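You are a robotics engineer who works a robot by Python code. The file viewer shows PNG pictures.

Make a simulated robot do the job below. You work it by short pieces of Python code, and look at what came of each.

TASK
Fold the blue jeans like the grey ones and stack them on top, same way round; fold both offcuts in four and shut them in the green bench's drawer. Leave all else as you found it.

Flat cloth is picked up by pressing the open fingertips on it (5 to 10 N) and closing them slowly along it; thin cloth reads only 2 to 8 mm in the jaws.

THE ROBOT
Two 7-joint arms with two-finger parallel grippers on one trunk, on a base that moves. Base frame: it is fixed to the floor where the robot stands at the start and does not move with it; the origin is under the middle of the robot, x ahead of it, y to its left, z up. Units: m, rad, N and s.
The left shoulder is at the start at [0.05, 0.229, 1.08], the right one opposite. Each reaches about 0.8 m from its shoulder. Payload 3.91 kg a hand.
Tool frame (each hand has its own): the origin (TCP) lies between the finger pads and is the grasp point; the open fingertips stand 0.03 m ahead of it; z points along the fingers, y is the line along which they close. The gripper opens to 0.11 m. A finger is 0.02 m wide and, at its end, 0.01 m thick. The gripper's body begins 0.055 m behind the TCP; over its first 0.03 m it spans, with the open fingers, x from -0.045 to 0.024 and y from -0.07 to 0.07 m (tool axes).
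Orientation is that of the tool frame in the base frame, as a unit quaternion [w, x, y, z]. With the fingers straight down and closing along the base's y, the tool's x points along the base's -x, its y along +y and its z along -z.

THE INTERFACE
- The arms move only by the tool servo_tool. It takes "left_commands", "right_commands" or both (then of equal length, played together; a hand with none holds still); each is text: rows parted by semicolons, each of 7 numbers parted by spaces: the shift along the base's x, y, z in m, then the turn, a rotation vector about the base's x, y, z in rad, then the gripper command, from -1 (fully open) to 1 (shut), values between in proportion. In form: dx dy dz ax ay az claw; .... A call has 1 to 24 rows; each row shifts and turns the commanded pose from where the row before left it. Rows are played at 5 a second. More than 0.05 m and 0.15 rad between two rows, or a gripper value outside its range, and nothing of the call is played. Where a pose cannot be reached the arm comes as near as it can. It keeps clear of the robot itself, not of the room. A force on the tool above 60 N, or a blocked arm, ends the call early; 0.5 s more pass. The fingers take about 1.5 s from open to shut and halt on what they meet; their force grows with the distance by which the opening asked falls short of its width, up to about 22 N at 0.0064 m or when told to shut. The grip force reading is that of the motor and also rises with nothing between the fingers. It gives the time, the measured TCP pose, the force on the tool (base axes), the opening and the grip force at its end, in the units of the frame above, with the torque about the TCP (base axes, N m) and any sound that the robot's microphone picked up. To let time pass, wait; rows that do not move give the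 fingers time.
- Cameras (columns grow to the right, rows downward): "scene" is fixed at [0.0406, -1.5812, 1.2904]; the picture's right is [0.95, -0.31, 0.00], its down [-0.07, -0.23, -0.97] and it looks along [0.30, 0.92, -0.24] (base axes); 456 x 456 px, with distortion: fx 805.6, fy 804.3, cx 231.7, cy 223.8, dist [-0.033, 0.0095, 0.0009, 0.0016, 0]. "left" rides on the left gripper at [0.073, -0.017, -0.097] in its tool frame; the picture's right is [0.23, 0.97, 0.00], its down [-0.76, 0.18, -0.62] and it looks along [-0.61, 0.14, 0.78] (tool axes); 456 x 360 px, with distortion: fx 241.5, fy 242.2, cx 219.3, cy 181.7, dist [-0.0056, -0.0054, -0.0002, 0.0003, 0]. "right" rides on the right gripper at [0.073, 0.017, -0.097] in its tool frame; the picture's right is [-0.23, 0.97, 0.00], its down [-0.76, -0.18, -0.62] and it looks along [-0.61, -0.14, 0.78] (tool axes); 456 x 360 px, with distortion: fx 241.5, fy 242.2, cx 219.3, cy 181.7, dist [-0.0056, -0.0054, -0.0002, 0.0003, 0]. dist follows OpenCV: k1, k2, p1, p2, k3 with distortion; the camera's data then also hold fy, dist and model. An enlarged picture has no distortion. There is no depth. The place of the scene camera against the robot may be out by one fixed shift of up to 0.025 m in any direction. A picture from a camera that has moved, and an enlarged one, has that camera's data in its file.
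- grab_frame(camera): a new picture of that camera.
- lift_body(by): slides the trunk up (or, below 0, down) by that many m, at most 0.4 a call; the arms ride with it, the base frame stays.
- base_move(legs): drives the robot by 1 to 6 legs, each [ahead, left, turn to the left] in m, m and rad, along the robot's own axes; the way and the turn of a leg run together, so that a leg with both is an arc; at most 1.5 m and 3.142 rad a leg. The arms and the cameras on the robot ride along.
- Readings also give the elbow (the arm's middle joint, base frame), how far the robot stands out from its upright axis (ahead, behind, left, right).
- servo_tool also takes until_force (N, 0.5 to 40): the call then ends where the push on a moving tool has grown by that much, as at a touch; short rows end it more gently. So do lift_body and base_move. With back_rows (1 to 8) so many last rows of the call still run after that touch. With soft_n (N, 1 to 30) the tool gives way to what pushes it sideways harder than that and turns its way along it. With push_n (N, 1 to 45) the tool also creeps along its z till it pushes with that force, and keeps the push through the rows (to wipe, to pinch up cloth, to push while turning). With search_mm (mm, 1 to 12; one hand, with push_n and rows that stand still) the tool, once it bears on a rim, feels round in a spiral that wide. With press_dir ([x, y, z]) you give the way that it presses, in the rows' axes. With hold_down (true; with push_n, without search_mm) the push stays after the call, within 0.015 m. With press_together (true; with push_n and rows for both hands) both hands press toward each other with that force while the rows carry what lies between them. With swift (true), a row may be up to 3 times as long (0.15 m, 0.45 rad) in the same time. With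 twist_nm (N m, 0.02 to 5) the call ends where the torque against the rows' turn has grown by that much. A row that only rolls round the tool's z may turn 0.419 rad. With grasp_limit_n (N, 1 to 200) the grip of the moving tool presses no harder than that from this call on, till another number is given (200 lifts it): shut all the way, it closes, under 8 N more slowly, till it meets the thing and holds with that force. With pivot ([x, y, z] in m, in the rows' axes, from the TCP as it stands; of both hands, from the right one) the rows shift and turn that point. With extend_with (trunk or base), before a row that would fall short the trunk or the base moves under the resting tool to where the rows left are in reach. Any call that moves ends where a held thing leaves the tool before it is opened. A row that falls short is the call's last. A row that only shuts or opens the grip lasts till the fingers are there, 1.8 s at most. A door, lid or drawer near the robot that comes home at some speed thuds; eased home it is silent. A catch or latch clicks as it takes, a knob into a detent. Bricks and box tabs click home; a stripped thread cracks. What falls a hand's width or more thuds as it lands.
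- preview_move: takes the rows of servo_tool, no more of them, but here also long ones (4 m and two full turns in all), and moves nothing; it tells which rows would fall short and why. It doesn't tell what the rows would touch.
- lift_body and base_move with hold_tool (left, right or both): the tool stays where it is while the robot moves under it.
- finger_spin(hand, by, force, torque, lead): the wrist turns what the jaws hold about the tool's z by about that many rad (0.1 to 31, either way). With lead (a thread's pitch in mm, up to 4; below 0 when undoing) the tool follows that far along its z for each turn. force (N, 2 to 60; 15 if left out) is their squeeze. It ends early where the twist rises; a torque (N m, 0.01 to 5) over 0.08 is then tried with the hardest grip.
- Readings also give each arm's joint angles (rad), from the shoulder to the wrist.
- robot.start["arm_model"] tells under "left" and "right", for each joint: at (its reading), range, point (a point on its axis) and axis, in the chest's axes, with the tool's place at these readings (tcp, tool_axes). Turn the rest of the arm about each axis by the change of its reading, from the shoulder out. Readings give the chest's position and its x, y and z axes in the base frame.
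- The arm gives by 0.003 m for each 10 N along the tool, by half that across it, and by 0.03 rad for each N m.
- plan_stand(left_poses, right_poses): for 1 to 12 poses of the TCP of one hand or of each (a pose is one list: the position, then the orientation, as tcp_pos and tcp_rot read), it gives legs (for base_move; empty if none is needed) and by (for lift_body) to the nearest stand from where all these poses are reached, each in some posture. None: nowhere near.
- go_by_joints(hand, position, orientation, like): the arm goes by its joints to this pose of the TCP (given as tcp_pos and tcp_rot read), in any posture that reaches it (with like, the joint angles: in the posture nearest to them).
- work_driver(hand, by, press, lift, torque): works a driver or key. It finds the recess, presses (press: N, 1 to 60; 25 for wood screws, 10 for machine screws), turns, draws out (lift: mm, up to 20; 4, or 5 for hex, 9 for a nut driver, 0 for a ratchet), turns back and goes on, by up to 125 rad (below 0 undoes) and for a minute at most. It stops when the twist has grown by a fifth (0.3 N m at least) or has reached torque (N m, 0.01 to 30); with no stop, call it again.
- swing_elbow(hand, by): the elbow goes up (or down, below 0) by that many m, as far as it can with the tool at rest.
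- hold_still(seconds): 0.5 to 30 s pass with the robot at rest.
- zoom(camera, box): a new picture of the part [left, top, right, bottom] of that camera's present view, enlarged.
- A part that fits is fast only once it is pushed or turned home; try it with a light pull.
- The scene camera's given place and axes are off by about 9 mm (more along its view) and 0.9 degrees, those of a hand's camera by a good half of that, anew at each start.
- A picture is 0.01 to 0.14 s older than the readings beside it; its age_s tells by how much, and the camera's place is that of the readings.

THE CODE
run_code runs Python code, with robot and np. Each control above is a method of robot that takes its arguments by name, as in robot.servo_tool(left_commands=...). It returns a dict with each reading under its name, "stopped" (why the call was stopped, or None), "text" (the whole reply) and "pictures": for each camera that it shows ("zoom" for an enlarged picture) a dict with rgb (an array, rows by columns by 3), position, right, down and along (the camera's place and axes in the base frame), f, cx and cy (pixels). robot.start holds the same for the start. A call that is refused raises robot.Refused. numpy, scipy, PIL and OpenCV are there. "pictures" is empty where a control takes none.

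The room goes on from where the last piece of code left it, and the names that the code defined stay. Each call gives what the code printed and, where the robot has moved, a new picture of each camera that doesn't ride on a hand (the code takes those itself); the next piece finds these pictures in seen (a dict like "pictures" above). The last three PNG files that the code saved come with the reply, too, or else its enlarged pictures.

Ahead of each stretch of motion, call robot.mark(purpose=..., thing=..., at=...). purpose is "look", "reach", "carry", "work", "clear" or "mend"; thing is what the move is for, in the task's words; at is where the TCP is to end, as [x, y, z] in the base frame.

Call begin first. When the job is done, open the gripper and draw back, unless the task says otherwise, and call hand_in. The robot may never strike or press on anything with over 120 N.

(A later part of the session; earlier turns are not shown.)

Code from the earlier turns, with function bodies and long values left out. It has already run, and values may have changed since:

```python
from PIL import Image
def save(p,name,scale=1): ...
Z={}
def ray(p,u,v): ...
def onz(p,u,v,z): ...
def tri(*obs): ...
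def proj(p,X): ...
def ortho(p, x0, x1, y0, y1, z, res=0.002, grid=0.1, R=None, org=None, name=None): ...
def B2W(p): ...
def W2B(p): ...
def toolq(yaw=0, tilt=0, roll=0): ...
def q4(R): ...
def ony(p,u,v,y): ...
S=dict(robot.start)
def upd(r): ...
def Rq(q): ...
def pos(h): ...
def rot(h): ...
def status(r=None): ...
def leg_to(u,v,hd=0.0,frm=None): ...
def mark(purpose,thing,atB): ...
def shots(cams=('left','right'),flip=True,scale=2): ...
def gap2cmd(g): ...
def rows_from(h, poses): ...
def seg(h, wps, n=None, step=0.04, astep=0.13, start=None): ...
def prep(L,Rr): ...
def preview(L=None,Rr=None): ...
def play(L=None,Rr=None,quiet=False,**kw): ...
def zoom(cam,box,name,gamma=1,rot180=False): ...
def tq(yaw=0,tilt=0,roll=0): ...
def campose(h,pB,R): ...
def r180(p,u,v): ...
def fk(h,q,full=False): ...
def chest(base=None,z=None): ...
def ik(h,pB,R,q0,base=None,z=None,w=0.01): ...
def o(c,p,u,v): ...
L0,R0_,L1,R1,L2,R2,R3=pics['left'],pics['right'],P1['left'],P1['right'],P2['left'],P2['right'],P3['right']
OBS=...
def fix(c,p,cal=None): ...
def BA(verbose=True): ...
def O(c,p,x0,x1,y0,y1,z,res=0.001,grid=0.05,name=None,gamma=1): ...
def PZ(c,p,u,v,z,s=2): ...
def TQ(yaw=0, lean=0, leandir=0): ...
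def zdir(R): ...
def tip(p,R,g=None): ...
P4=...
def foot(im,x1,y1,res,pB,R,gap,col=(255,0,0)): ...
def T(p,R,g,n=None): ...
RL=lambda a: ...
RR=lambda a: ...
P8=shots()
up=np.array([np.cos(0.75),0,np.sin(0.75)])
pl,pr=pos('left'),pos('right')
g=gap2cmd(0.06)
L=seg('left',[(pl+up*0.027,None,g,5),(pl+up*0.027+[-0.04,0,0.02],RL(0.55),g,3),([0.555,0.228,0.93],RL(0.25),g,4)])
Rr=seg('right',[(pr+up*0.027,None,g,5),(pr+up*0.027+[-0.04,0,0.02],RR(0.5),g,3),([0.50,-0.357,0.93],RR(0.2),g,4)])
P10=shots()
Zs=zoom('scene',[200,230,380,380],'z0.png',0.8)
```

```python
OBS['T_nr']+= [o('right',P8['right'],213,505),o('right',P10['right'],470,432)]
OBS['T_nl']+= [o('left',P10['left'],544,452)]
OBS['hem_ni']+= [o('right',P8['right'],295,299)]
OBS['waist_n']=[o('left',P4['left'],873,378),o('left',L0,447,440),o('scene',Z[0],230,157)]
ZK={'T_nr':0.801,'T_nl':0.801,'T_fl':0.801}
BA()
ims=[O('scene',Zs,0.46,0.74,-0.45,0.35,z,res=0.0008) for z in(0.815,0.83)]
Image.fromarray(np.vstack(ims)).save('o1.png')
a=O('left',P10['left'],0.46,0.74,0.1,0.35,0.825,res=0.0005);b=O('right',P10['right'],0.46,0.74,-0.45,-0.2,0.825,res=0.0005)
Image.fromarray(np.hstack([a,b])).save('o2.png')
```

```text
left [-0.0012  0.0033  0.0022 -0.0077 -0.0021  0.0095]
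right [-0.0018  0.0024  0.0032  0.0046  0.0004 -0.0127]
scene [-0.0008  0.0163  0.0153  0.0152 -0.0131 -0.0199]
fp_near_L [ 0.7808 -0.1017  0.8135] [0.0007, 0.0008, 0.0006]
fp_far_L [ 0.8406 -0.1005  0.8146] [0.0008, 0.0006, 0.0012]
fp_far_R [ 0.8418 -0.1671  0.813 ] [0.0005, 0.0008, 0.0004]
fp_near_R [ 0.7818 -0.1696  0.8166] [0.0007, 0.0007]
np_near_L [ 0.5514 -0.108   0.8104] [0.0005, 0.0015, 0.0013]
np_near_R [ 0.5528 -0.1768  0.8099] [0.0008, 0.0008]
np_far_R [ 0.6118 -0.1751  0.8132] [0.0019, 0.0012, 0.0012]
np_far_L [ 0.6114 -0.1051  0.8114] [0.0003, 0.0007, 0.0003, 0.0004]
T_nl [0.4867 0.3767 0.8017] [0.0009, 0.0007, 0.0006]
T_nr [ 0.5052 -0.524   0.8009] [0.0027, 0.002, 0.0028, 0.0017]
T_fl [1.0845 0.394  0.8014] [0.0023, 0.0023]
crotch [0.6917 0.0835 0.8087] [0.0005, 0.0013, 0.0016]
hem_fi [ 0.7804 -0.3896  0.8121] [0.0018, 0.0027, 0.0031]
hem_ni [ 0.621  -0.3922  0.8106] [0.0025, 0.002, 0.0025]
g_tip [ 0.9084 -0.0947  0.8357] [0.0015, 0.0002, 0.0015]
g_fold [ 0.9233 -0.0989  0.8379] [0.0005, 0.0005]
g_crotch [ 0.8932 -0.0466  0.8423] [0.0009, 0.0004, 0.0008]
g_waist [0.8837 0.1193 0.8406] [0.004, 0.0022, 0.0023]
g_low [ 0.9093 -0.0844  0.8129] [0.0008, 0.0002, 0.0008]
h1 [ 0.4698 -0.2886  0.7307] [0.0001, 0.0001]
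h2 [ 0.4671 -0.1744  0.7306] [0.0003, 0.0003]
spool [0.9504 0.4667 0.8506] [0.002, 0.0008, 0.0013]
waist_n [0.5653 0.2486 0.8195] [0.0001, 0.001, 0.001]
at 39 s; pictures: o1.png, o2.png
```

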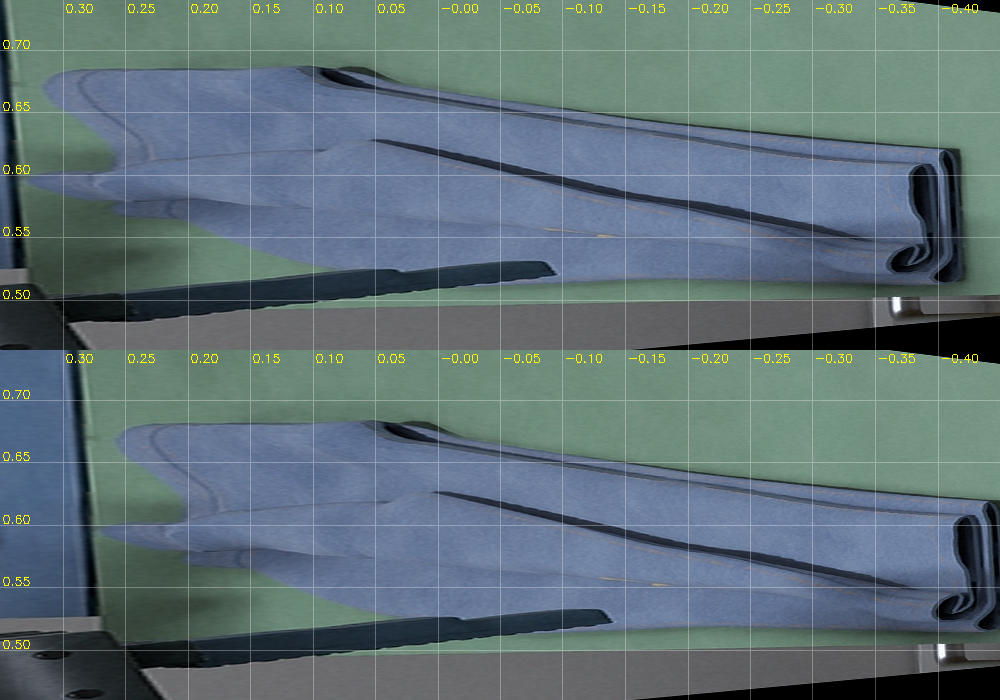

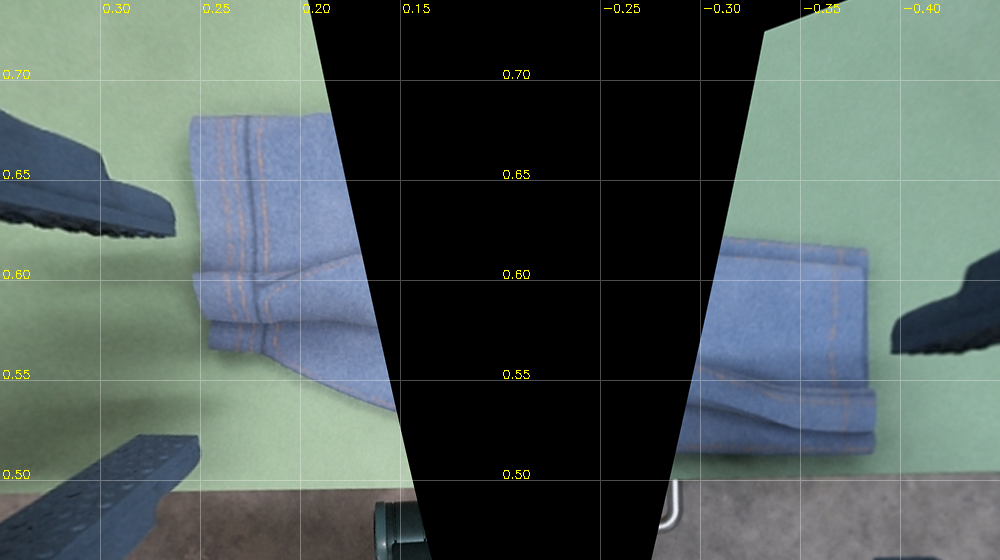

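```python
SL=TQ(0.08,-0.25,0);SR=TQ(-0.17,-0.25,0)
mark('mend','blue jeans',[0.66,0.10,0.846])
L=seg('left',[T([0.655,0.10,0.875],SL,-1,12),T([0.652,0.10,0.835],SL,-1,2),T([0.652,0.10,0.818],SL,-1,3)])
Rr=seg('right',[T([0.597,-0.25,0.875],SR,-1,12),T([0.594,-0.25,0.835],SR,-1,2),T([0.594,-0.25,0.816],SR,-1,3)])
preview(L,Rr)
r=play(L,Rr)
P11=shots()
Zs=zoom('scene',[200,230,380,380],'z0.png',0.8)
```

```text
every row is in reach
stopped: None | t 42.8 | extra: ["left joints allow a turn about the tool's z of: [0.698, -5.236]", "right joints allow a turn about the tool's z of: [5.061, -0.873]"]
left pos [0.6604 0.0994 0.8474] z [-0.25  0.01 -0.97] y [-0.08  1.    0.02] F [ 0.3 -0.5 -0.2] gap 0.1094 gf 0.0 q [ 1.49  0.44 -1.6   1.31 -1.44  1.66 -2.17]
right pos [ 0.601  -0.2508  0.8449] z [-0.25  0.   -0.97] y [ 0.17  0.98 -0.04] F [-0.1  0.7  0.8] gap 0.1101 gf 0.0 q [ 1.4   0.8  -1.5   1.65 -1.5   1.7  -2.12]
base [ 0.16   -0.0216] -0.009 chest z 1.079 out [0.6, 0.3, 0.4, 0.5]
at 43 s; pictures: scene, left.png, right.png, z0.png
```

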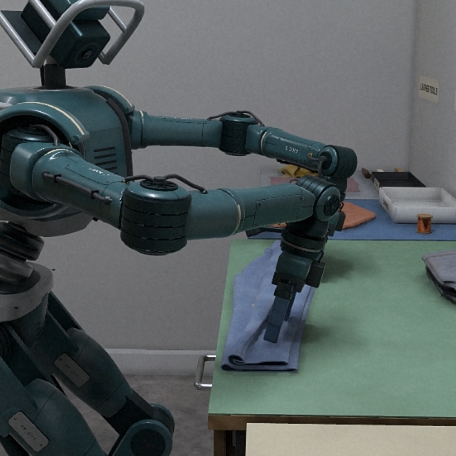

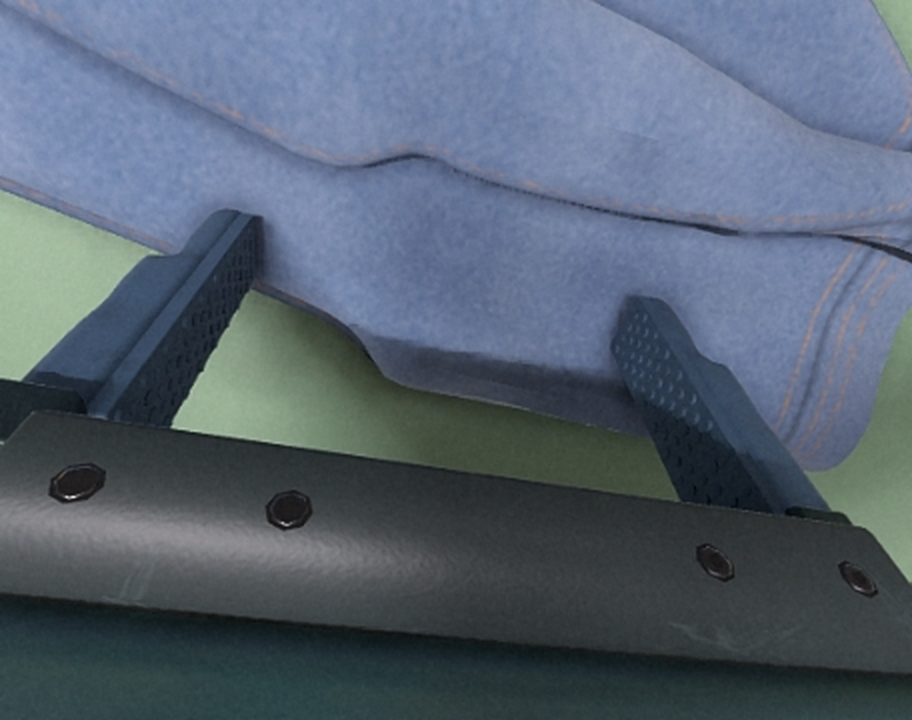

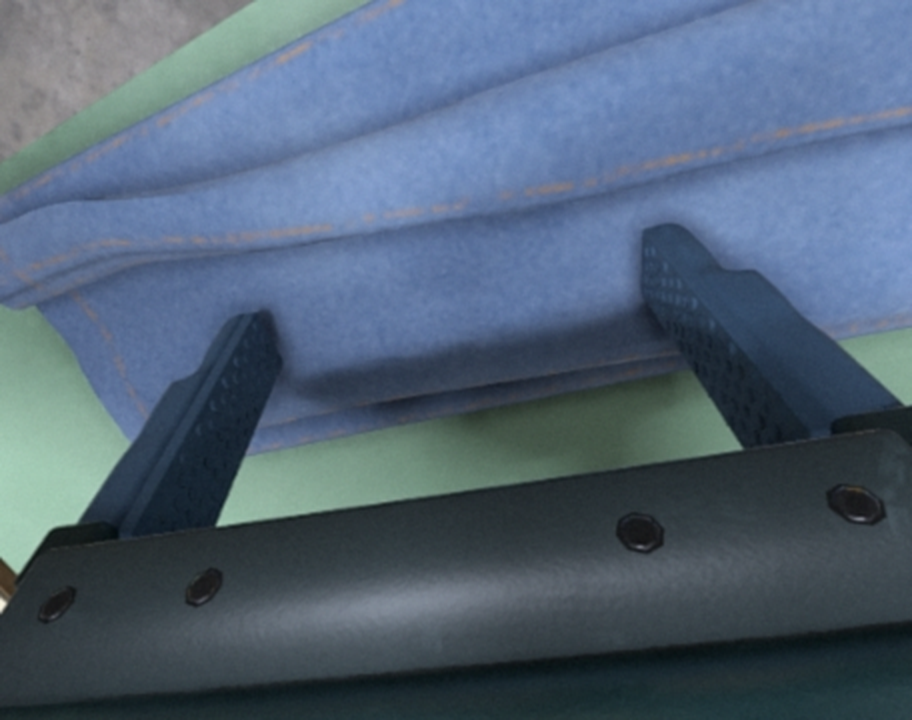

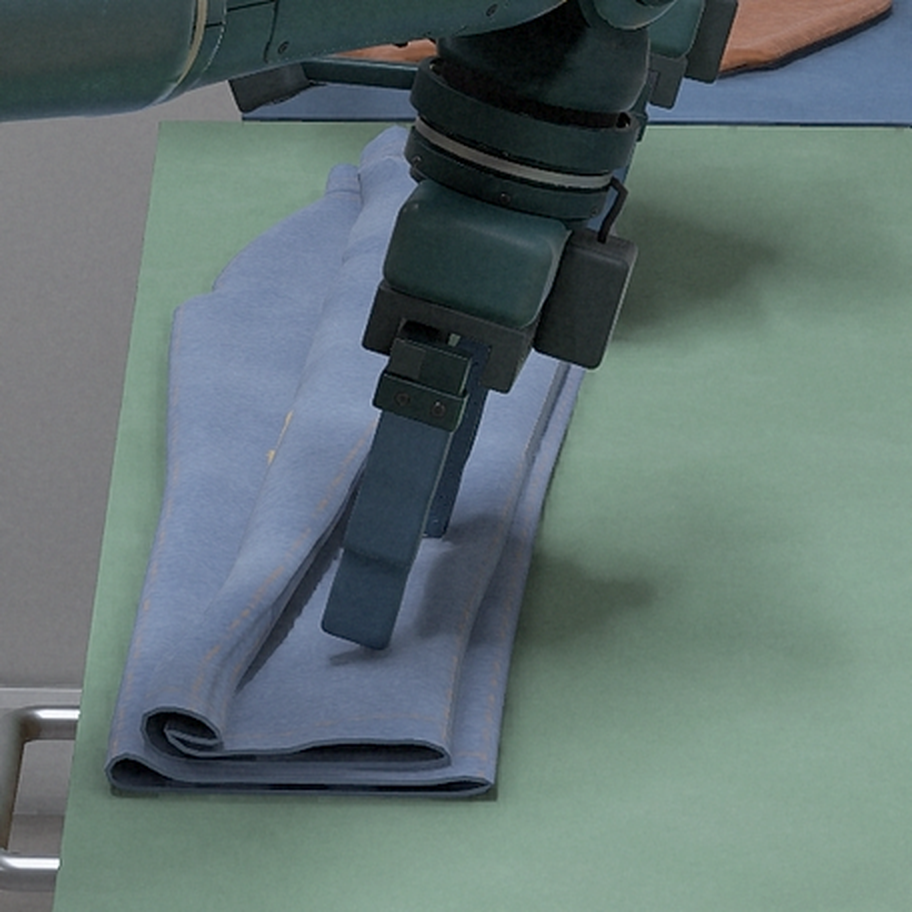

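```python
mark('mend','blue jeans',[0.52,0.10,0.855])
L=seg('left',[T([0.615,0.10,0.817],SL,-1,3),T([0.565,0.10,0.821],SL,-1,4)])
Rr=seg('right',[T([0.565,-0.25,0.815],SR,-1,3),T([0.535,-0.25,0.819],TQ(-0.1,-0.25,0),-1,4)])
r=play(L,Rr)
P11=shots()
Zs=zoom('scene',[200,230,380,380],'z0.png',0.8)
```

```text
stopped: None | t 44.6 | extra: ["left joints allow a turn about the tool's z of: [1.047, -5.236]", "right joints allow a turn about the tool's z of: [5.061, -0.873]"]
left pos [0.5723 0.0995 0.8508] z [-0.24 -0.   -0.97] y [-0.08  1.    0.02] F [ 0.1 -0.1 -0.2] gap 0.1094 gf 0.0 q [ 1.48  0.61 -1.61  1.75 -1.43  1.6  -1.91]
right pos [ 0.5428 -0.25    0.848 ] z [-0.24 -0.   -0.97] y [ 0.09  1.   -0.02] F [-0.1  0.5  0.4] gap 0.1101 gf 0.1 q [ 1.38  0.92 -1.49  1.91 -1.5   1.68 -2.06]
base [ 0.16   -0.0216] -0.009 chest z 1.0817 out [0.51, 0.3, 0.45, 0.53]
at 45 s; pictures: scene, left.png, right.png, z0.png
```

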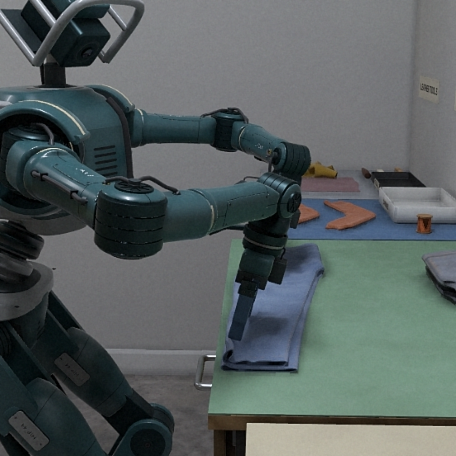

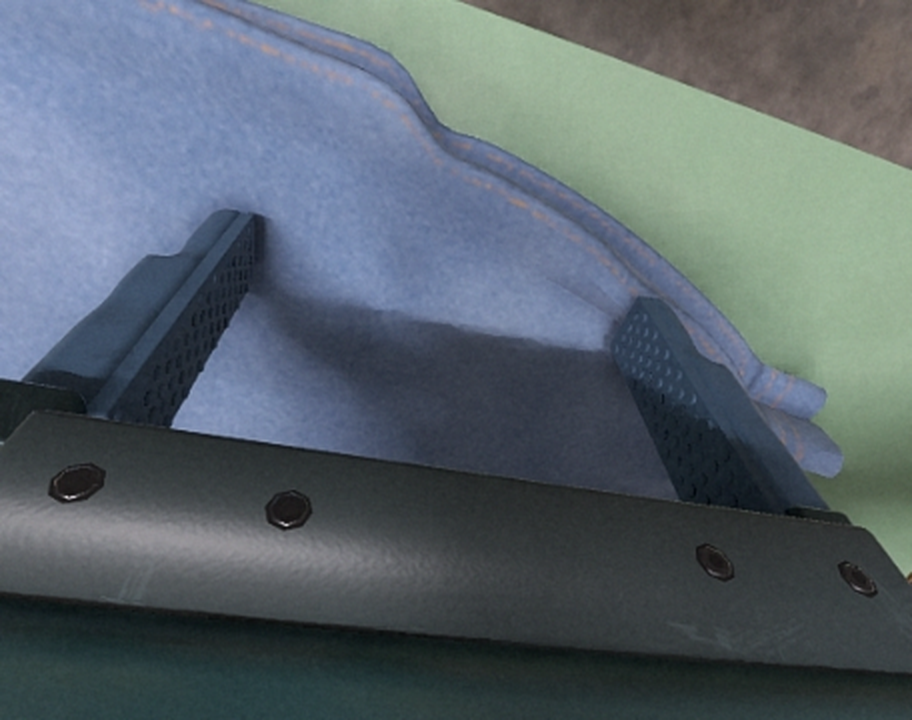

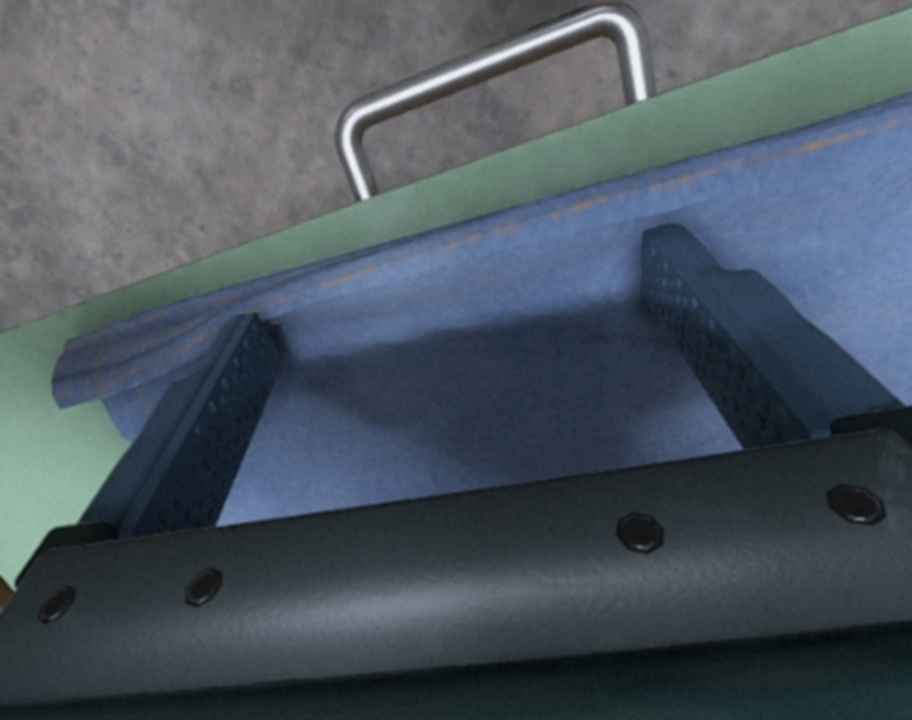

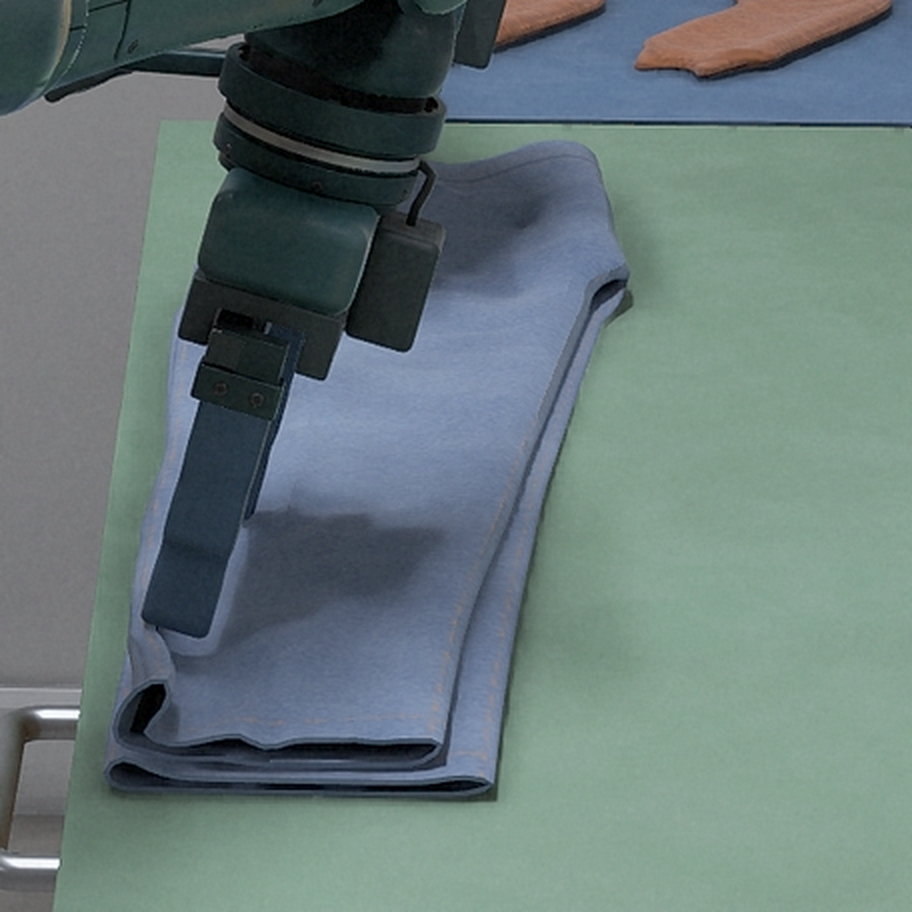

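```python
mark('mend','blue jeans',[0.52,-0.325,0.85])
SR2=TQ(0,-0.25,0)
L=seg('left',[T([0.578,0.15,0.822],SL,-1,3),T([0.578,0.185,0.822],SL,-1,2),T([0.555,0.195,0.826],SL,-1,2)])
Rr=seg('right',[T([0.530,-0.295,0.820],SR2,-1,3),T([0.524,-0.325,0.820],SR2,-1,2),T([0.505,-0.33,0.824],SR2,-1,2)])
g=gap2cmd(0.045)
L+=seg('left',[T([0.56,0.20,0.86],SL,-1,2),T([0.625,0.235,0.92],TQ(0),g,4)],start=L[-1])
Rr+=seg('right',[T([0.51,-0.335,0.855],SR2,-1,2),T([0.56,-0.378,0.87],TQ(0),g,4)],start=Rr[-1])
preview(L,Rr)
r=play(L,Rr)
P12=shots()
Zs=zoom('scene',[200,230,380,380],'z0.png',0.8)
```

```text
every row is in reach
stopped: None | t 47.9 | extra: ["left joints allow a turn about the tool's z of: [0.698, -5.236]", "right joints allow a turn about the tool's z of: [5.411, -0.524]"]
left pos [0.625  0.2351 0.95  ] z [-0.01  0.   -1.  ] y [0. 1. 0.] F [ 0.  -0.1 -0.1] gap 0.0453 gf 0.0 q [ 1.65  0.94 -1.5   1.77 -1.49  1.7  -2.3 ]
right pos [ 0.5598 -0.3781  0.9007] z [-0.  0. -1.] y [-0.  1.  0.] F [-0.2 -0.4 -0.2] gap 0.0448 gf 0.0 q [ 1.42  1.28 -1.37  1.95 -1.59  1.64 -2.5 ]
base [ 0.16   -0.0216] -0.009 chest z 1.0841 out [0.51, 0.3, 0.53, 0.58]
at 48 s; pictures: scene, left.png, right.png, z0.png
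```

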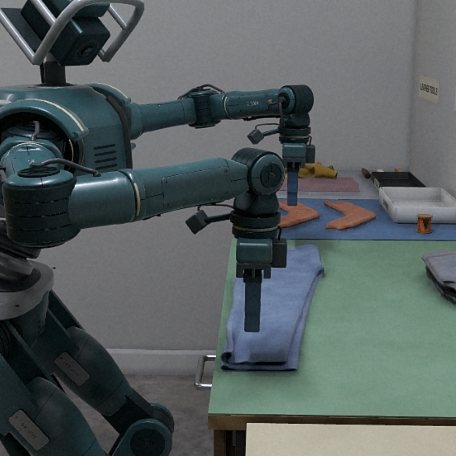

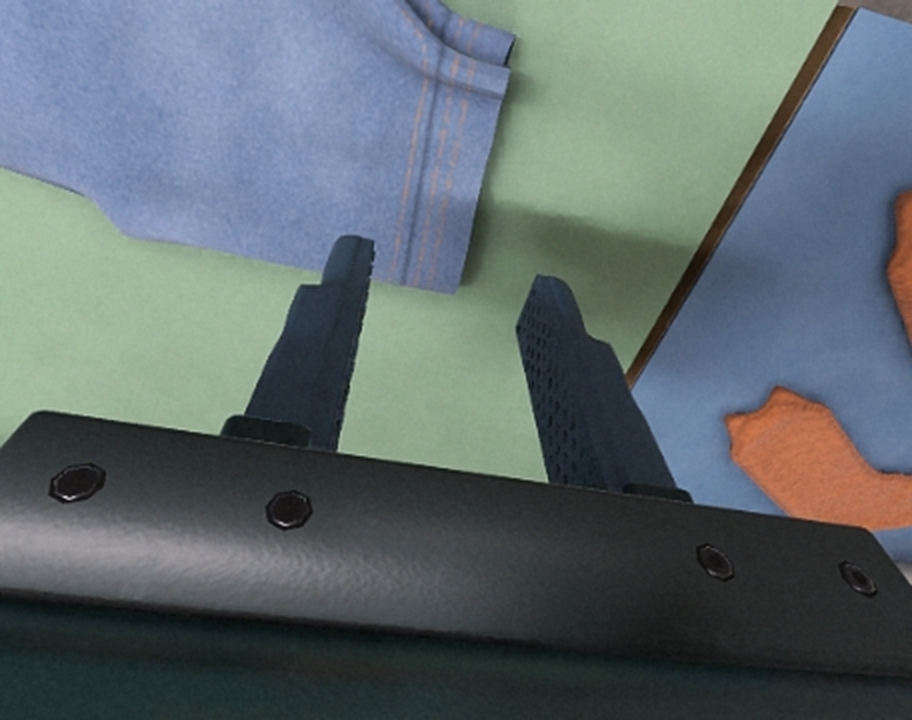

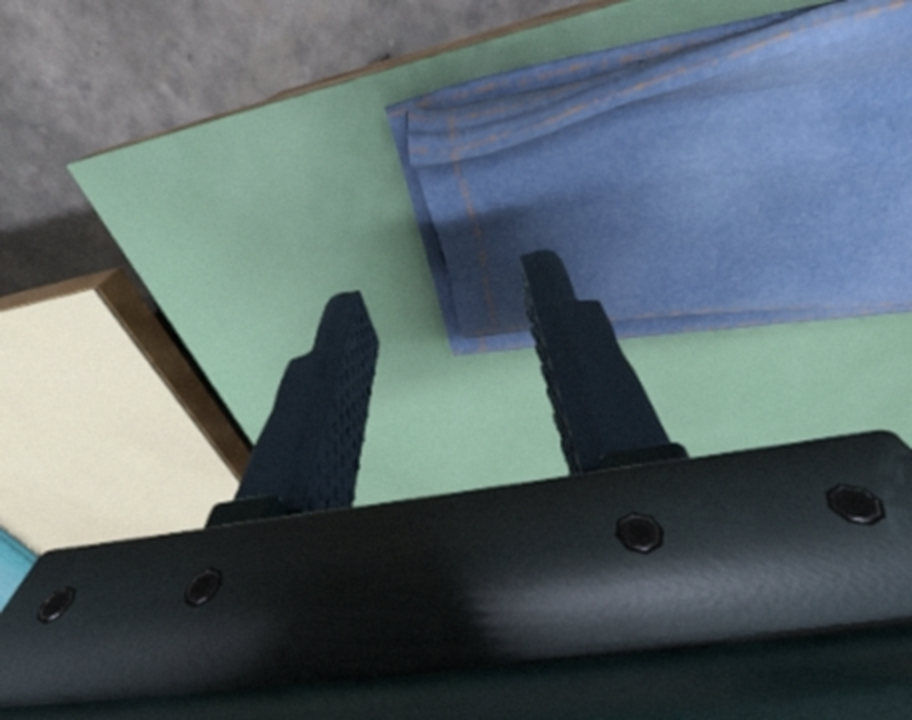

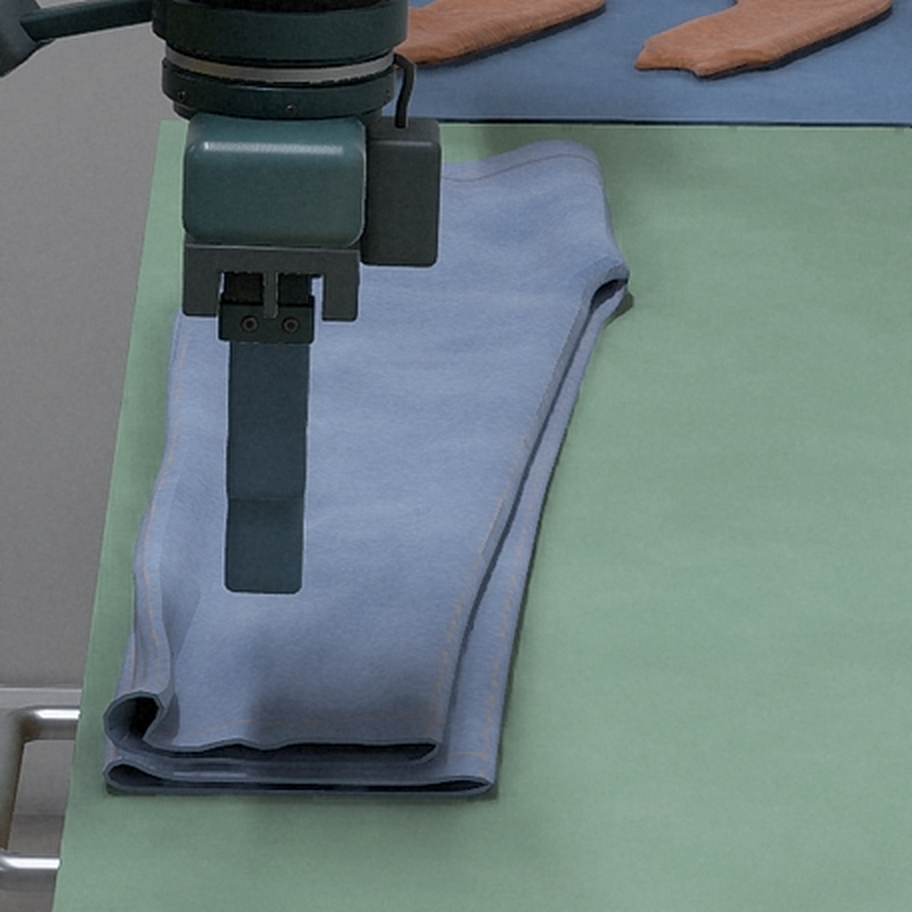

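```python
a=O('left',P12['left'],0.48,0.72,0.03,0.3,0.82,res=0.0005);b=O('right',P12['right'],0.48,0.72,-0.45,-0.2,0.808,res=0.0005)
foot(b,0.72,-0.2,0.0005,[0.565,-0.374,0],TQ(0),0.045)
Image.fromarray(np.hstack([a,b])).save('o2.png')
def RV(lean): return TQ(0,lean,np.pi/2)   # fingers point toward +v for lean>0
print(zdir(RV(0.5)))
def arc(u,v0,v1,z0,z1,h,n):
    out=[]
    for i in range(1,n+1):
        a=np.pi*i/n;out.append([u,(v0+v1)/2+(v0-v1)/2*np.cos(a),z0+(z1-z0)*i/n+h*np.sin(a)])
    return out
pts=arc(0.565,-0.357,-0.075,0.81,0.832,0.115,14)
W=[T(p,RV(-0.7*(i+1)/14),1,1) for i,p in enumerate(pts)]
preview(None,seg('right',[T([0.565,-0.357,0.81],TQ(0),1,2)]+W))
```

```text
[ 0.      0.4794 -0.8776]
every row is in reach
at 48 s; pictures: scene, o2.png
```

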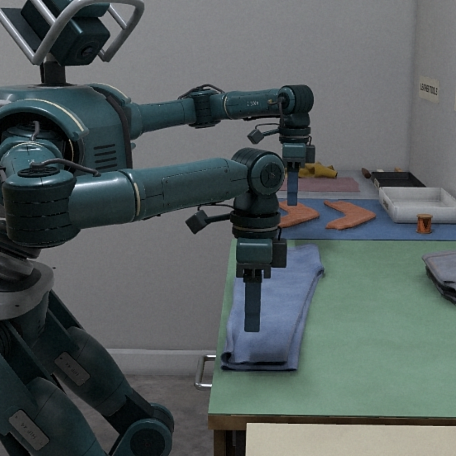

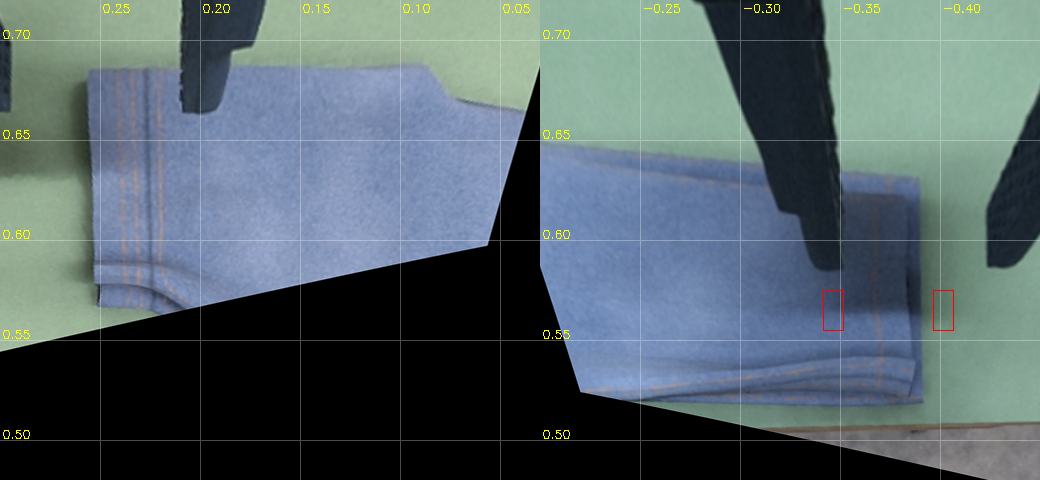

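```python
def ydir(R): return W2B(R.as_matrix()[:,1])
def pin(Pi,R,gap,inward,n=None):
    # pose with the inner finger's pad corner at Pi; inward: rough direction from outer to inner finger
    y=ydir(R);y=y*np.sign(y@np.array(inward,float))
    return T(np.array(Pi,float)-y*gap/2,R,gap2cmd(gap),n)
mark('reach','blue jeans',[0.573,-0.378,0.836])
Pi=np.array([0.573,-0.351,0.816])
Rr=seg('right',[pin(Pi+[0,0,0.02],RV(0.17),0.045,[0,1,0],3),pin(Pi,RV(0.17),0.045,[0,1,0],2)])
play(None,Rr,quiet=True)
r=play(None,seg('right',[(None,None,None,4)]),push_n=6)
def inner(h,inward):
    R=rot(h);y=ydir(R);y=y*np.sign(y@np.array(inward,float));return pos(h)+0.03*zdir(R)+y*S[h+'_finger_gap']/2
print(inner('right',[0,1,0]),S['right_ft_torque'])
P13=shots(('right',))
Zs=zoom('scene',[205,300,315,390],'z0.png',0.8)
```

```text
stopped: None | t 50.4 | extra: ["right joints allow a turn about the tool's z of: [5.585, -0.349]"]
left pos [0.6246 0.2354 0.9501] z [ 0.  0. -1.] y [0. 1. 0.] F [ 0.   0.  -0.1] gap 0.0453 gf 0.1 q [ 1.65  0.94 -1.5   1.77 -1.5   1.7  -2.29]
right pos [ 0.5729 -0.3767  0.8375] z [ 0.    0.16 -0.99] y [0.   0.99 0.16] F [-1.8 -0.2  7.2] gap 0.0445 gf 0.0 q [ 1.27  1.28 -1.4   1.83 -1.54  1.39 -2.62]
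base [ 0.16   -0.0216] -0.009 chest z 1.0842 out [0.51, 0.3, 0.53, 0.58]
[ 0.573  -0.3499  0.8115] [-0.18, 0.0, -0.03]
at 50 s; pictures: scene, right.png, z0.png
```

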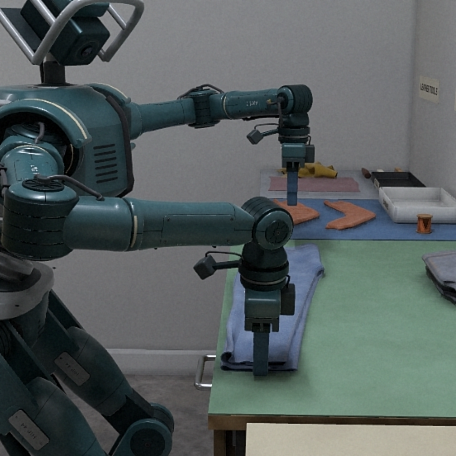

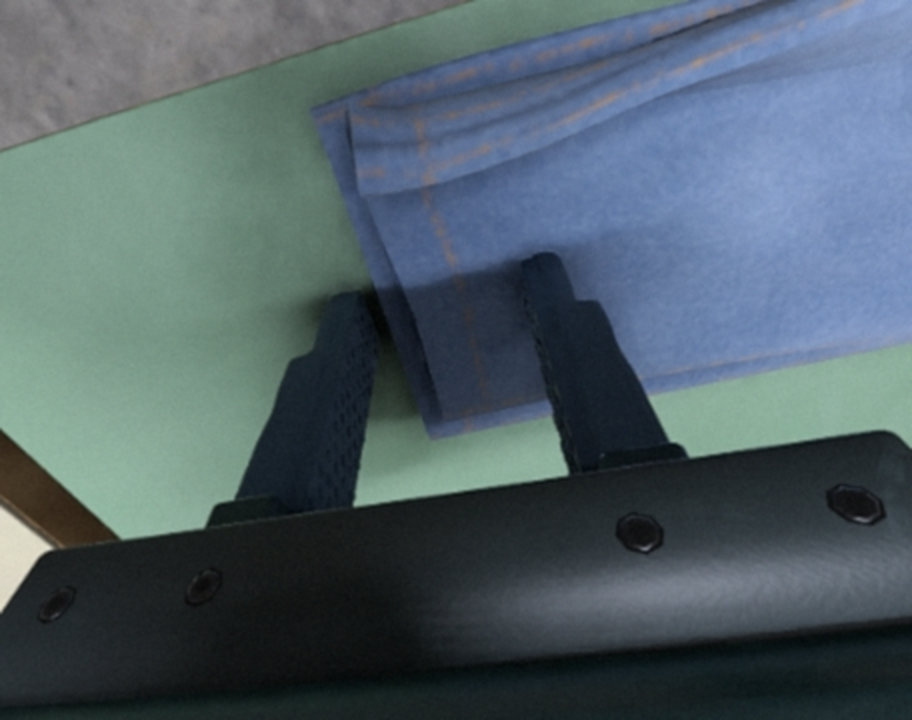

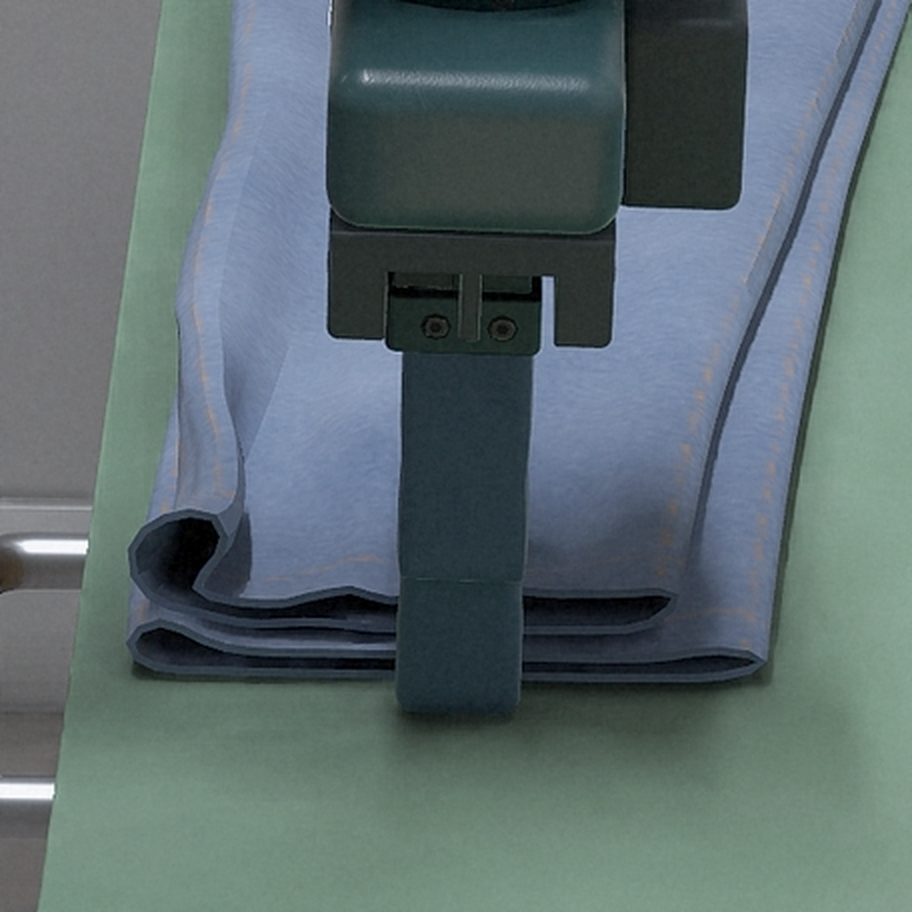

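```python
mark('work','blue jeans',[0.573,-0.36,0.836])
Pi=inner('right',[0,1,0])
w=pin(Pi+[0,-0.002,-0.0035],RV(0.22),0.012,[0,1,0],7)
Rr=seg('right',[w,(None,None,1,2),(None,None,1,2)])
r=play(None,Rr,push_n=6)
Rr=seg('right',[T([0.573,-0.352,0.83],RV(0.15),1,3)])
r=play(None,Rr)
P13=shots(('right',))
Zs=zoom('scene',[205,300,315,390],'z0.png',0.8)
```

```text
stopped: None | t 57.8 | extra: ["right joints allow a turn about the tool's z of: [5.585, -0.349]"]
left pos [0.6248 0.2355 0.95  ] z [ 0.  0. -1.] y [0. 1. 0.] F [-0.1 -0.1 -0.2] gap 0.0453 gf 0.2 q [ 1.65  0.94 -1.5   1.77 -1.5   1.7  -2.29]
right pos [ 0.5728 -0.3641  0.8377] z [ 0.    0.23 -0.97] y [-0.01  0.97  0.23] F [ 0.2 -0.3  6. ] gap 0.0074 gf 8.9 q [ 1.25  1.29 -1.39  1.84 -1.49  1.36 -2.64]
base [ 0.16   -0.0216] -0.009 chest z 1.0841 out [0.51, 0.3, 0.53, 0.58]
stopped: None | t 58.7 | extra: ["right joints allow a turn about the tool's z of: [5.411, -0.349]"]
left pos [0.625  0.2354 0.9501] z [ 0.  0. -1.] y [0. 1. 0.] F [-0.1 -0.1 -0.1] gap 0.0453 gf 0.1 q [ 1.65  0.94 -1.5   1.77 -1.5   1.7  -2.29]
right pos [ 0.5733 -0.3562  0.8571] z [-0.    0.15 -0.99] y [0.   0.99 0.15] F [-0.3 -0.2  0.4] gap 0.0056 gf 4.3 q [ 1.3   1.25 -1.37  1.88 -1.55  1.46 -2.54]
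base [ 0.16   -0.0216] -0.009 chest z 1.0841 out [0.51, 0.3, 0.53, 0.58]
at 59 s; pictures: scene, right.png, z0.png
```

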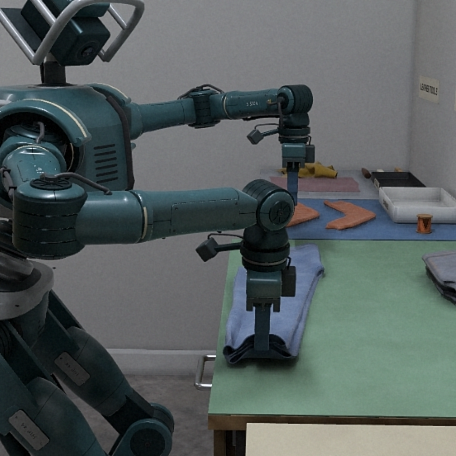

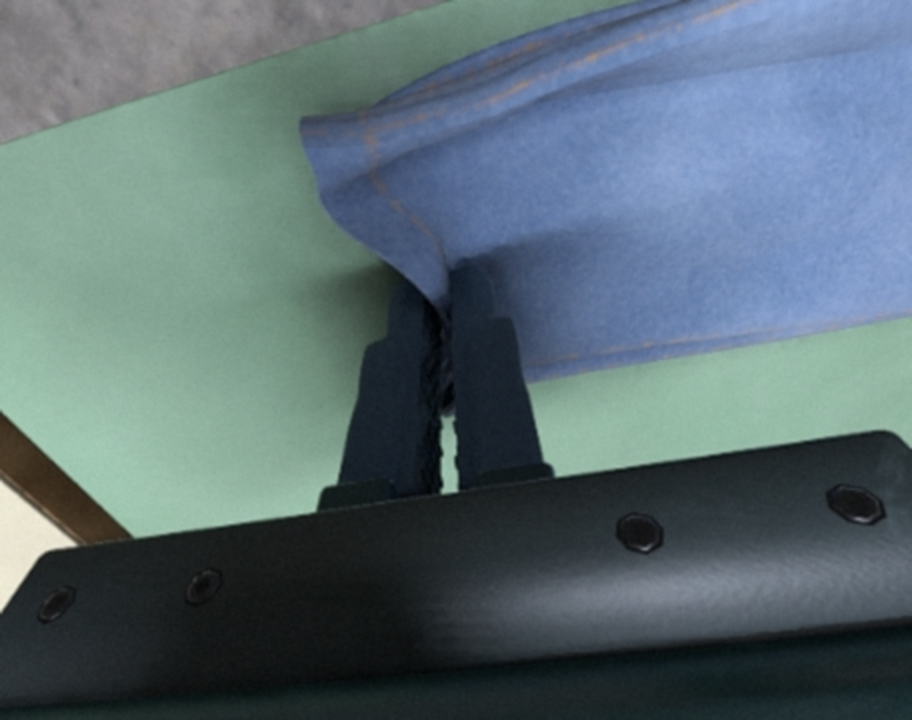

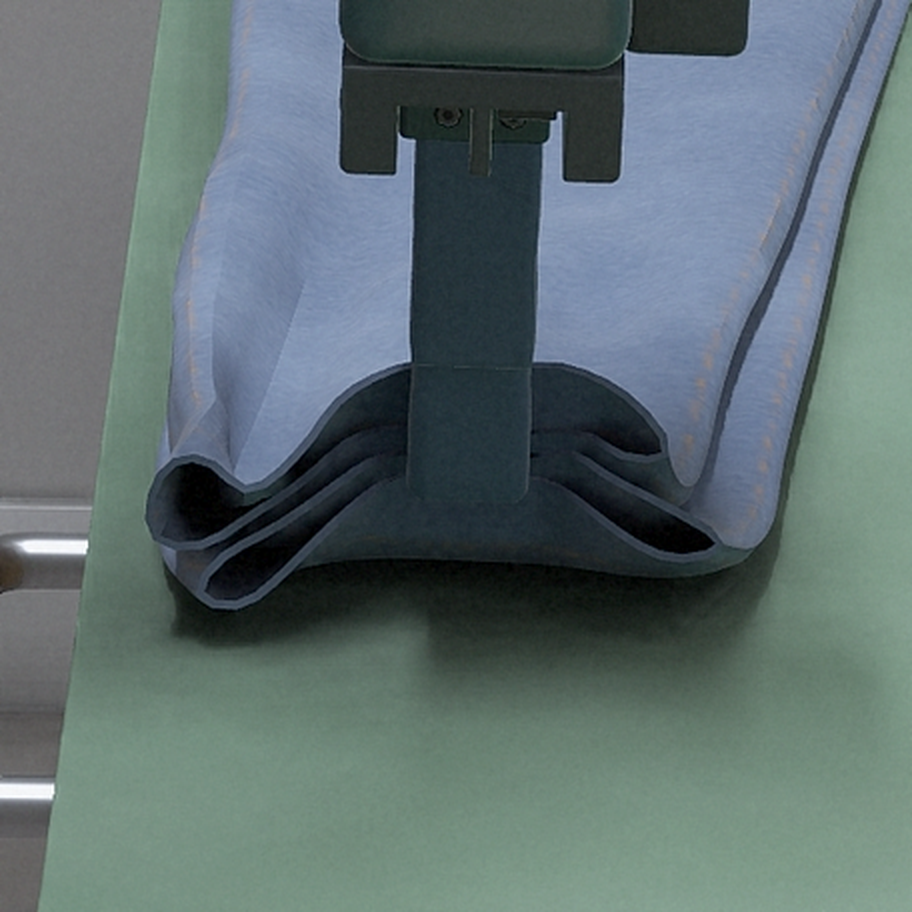

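```python
mark('work','blue jeans',[0.573,-0.045,0.855])
pts=arc(0.573,-0.362,-0.068,0.812,0.828,0.118,16)[1:]
leans=np.linspace(0.1,-0.75,len(pts))
W=[T(p,RV(a),1,1) for p,a in zip(pts,leans)]
Rr=seg('right',W);preview(None,Rr)
r=play(None,Rr[:6])
Zs=zoom('scene',[200,230,380,390],'z1.png',0.8)
if S['right_finger_gap']>0.002 and S['right_gripper_force']>10 and not r['stopped']:
    r=play(None,Rr[6:])
P13=shots(('right',))
Zs=zoom('scene',[200,230,350,380],'z0.png',0.8)
```

```text
every row is in reach
stopped: None | t 60.5 | extra: ["right joints allow a turn about the tool's z of: [5.061, -0.873]"]
left pos [0.625  0.2349 0.9503] z [ 0.  0. -1.] y [0. 1. 0.] F [0.1 0.1 0.1] gap 0.0453 gf 0.0 q [ 1.65  0.94 -1.5   1.77 -1.5   1.7  -2.29]
right pos [ 0.5723 -0.2383  0.9642] z [ 0.   -0.2  -0.98] y [ 0.    0.98 -0.2 ] F [ 0.1 -0.7 -0.8] gap 0.0056 gf 4.8 q [ 1.72  0.81 -1.54  1.96 -1.5   1.85 -2.01]
base [ 0.16   -0.0216] -0.009 chest z 1.0844 out [0.51, 0.3, 0.53, 0.5]
at 61 s; pictures: scene, z1.png, right.png, z0.png
```

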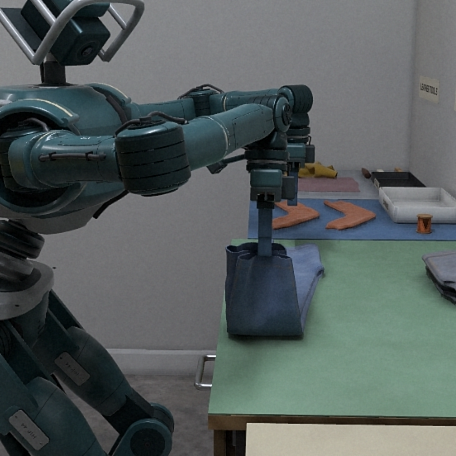

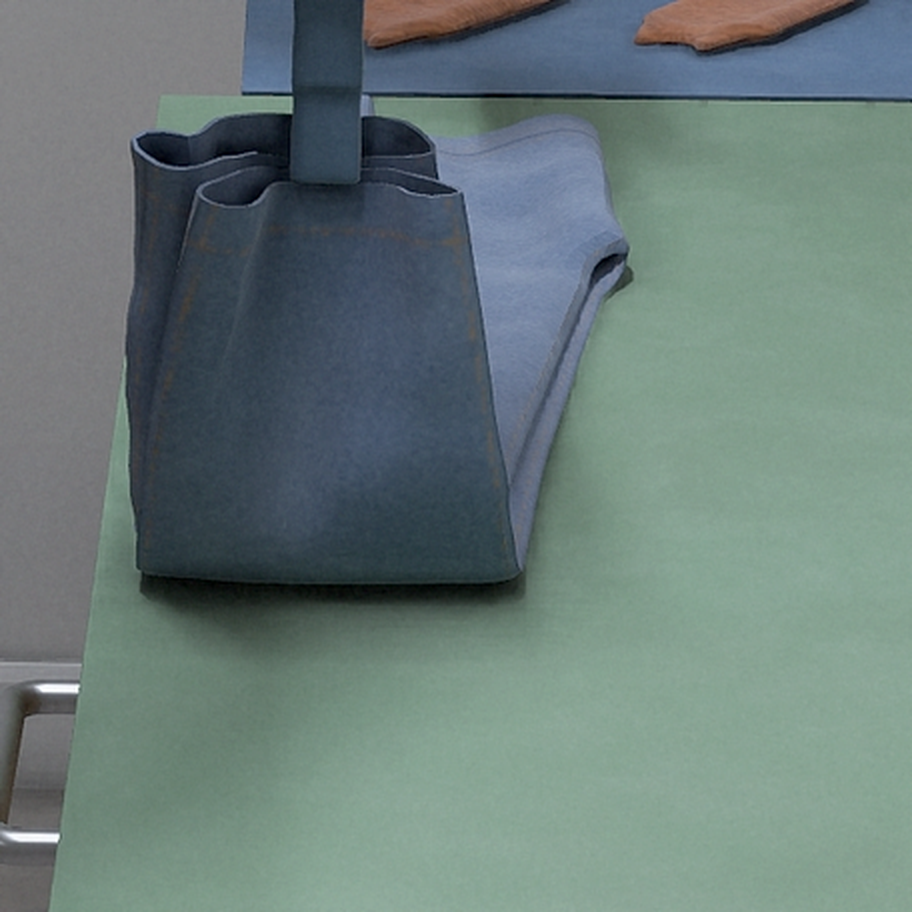

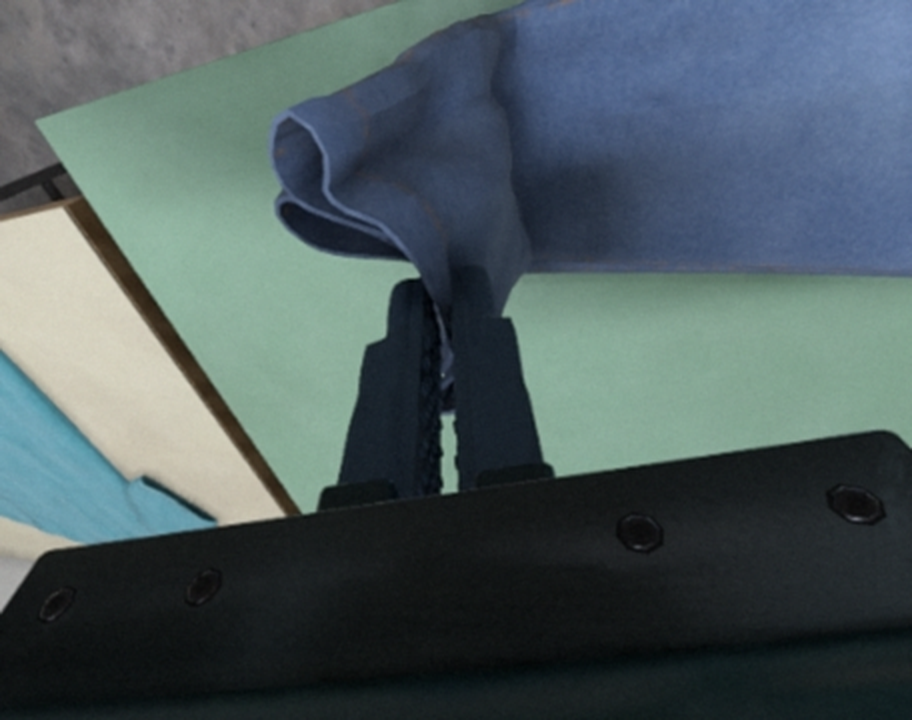

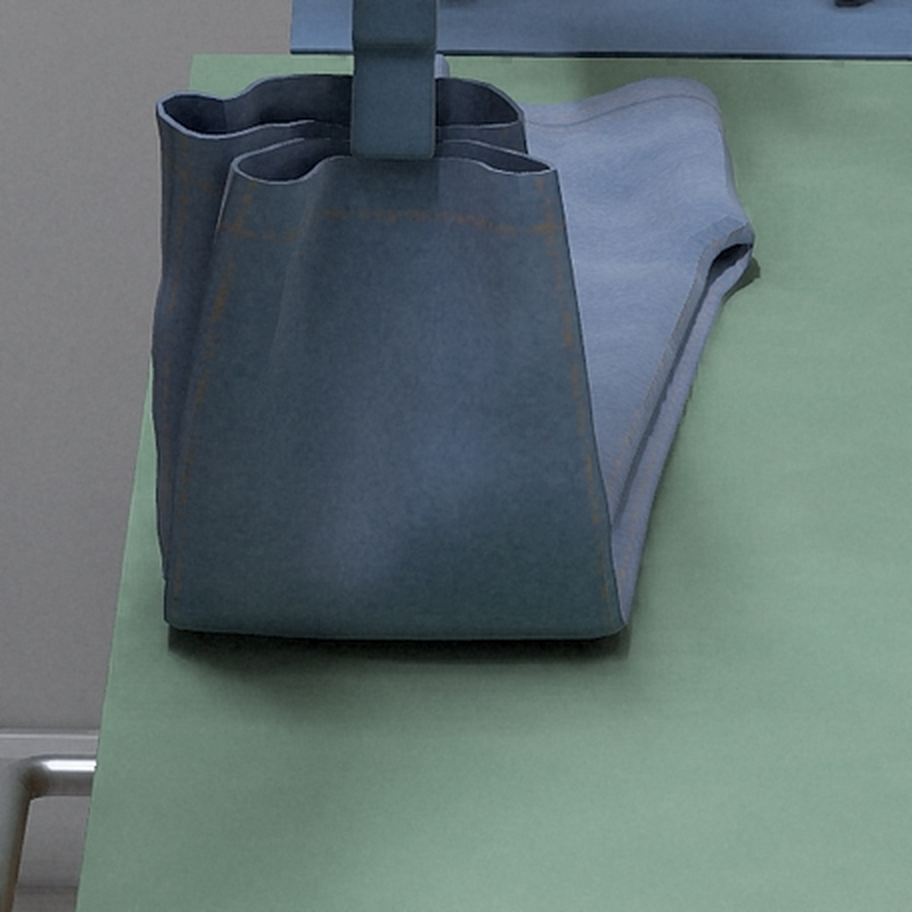

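```python
r=play(None,Rr[6:])
P13=shots(('right',))
Zs=zoom('scene',[200,230,350,380],'z0.png',0.8)
```

```text
stopped: None | t 63.3 | extra: ["right joints allow a turn about the tool's z of: [4.887, -1.222]"]
left pos [0.6251 0.2355 0.9498] z [ 0.  0. -1.] y [0. 1. 0.] F [ 0.  -0.3 -0.1] gap 0.0453 gf 0.0 q [ 1.65  0.94 -1.5   1.77 -1.5   1.7  -2.29]
right pos [ 0.5735 -0.0466  0.8506] z [-0.   -0.68 -0.73] y [ 0.    0.73 -0.68] F [ 0.1 -0.1 -1.3] gap 0.0058 gf 4.5 q [ 1.76 -0.21 -2.13  1.34 -1.34  1.8  -1.74]
base [ 0.1601 -0.0215] -0.009 chest z 1.084 out [0.51, 0.3, 0.53, 0.3]
at 64 s; pictures: scene, right.png, z0.png
```

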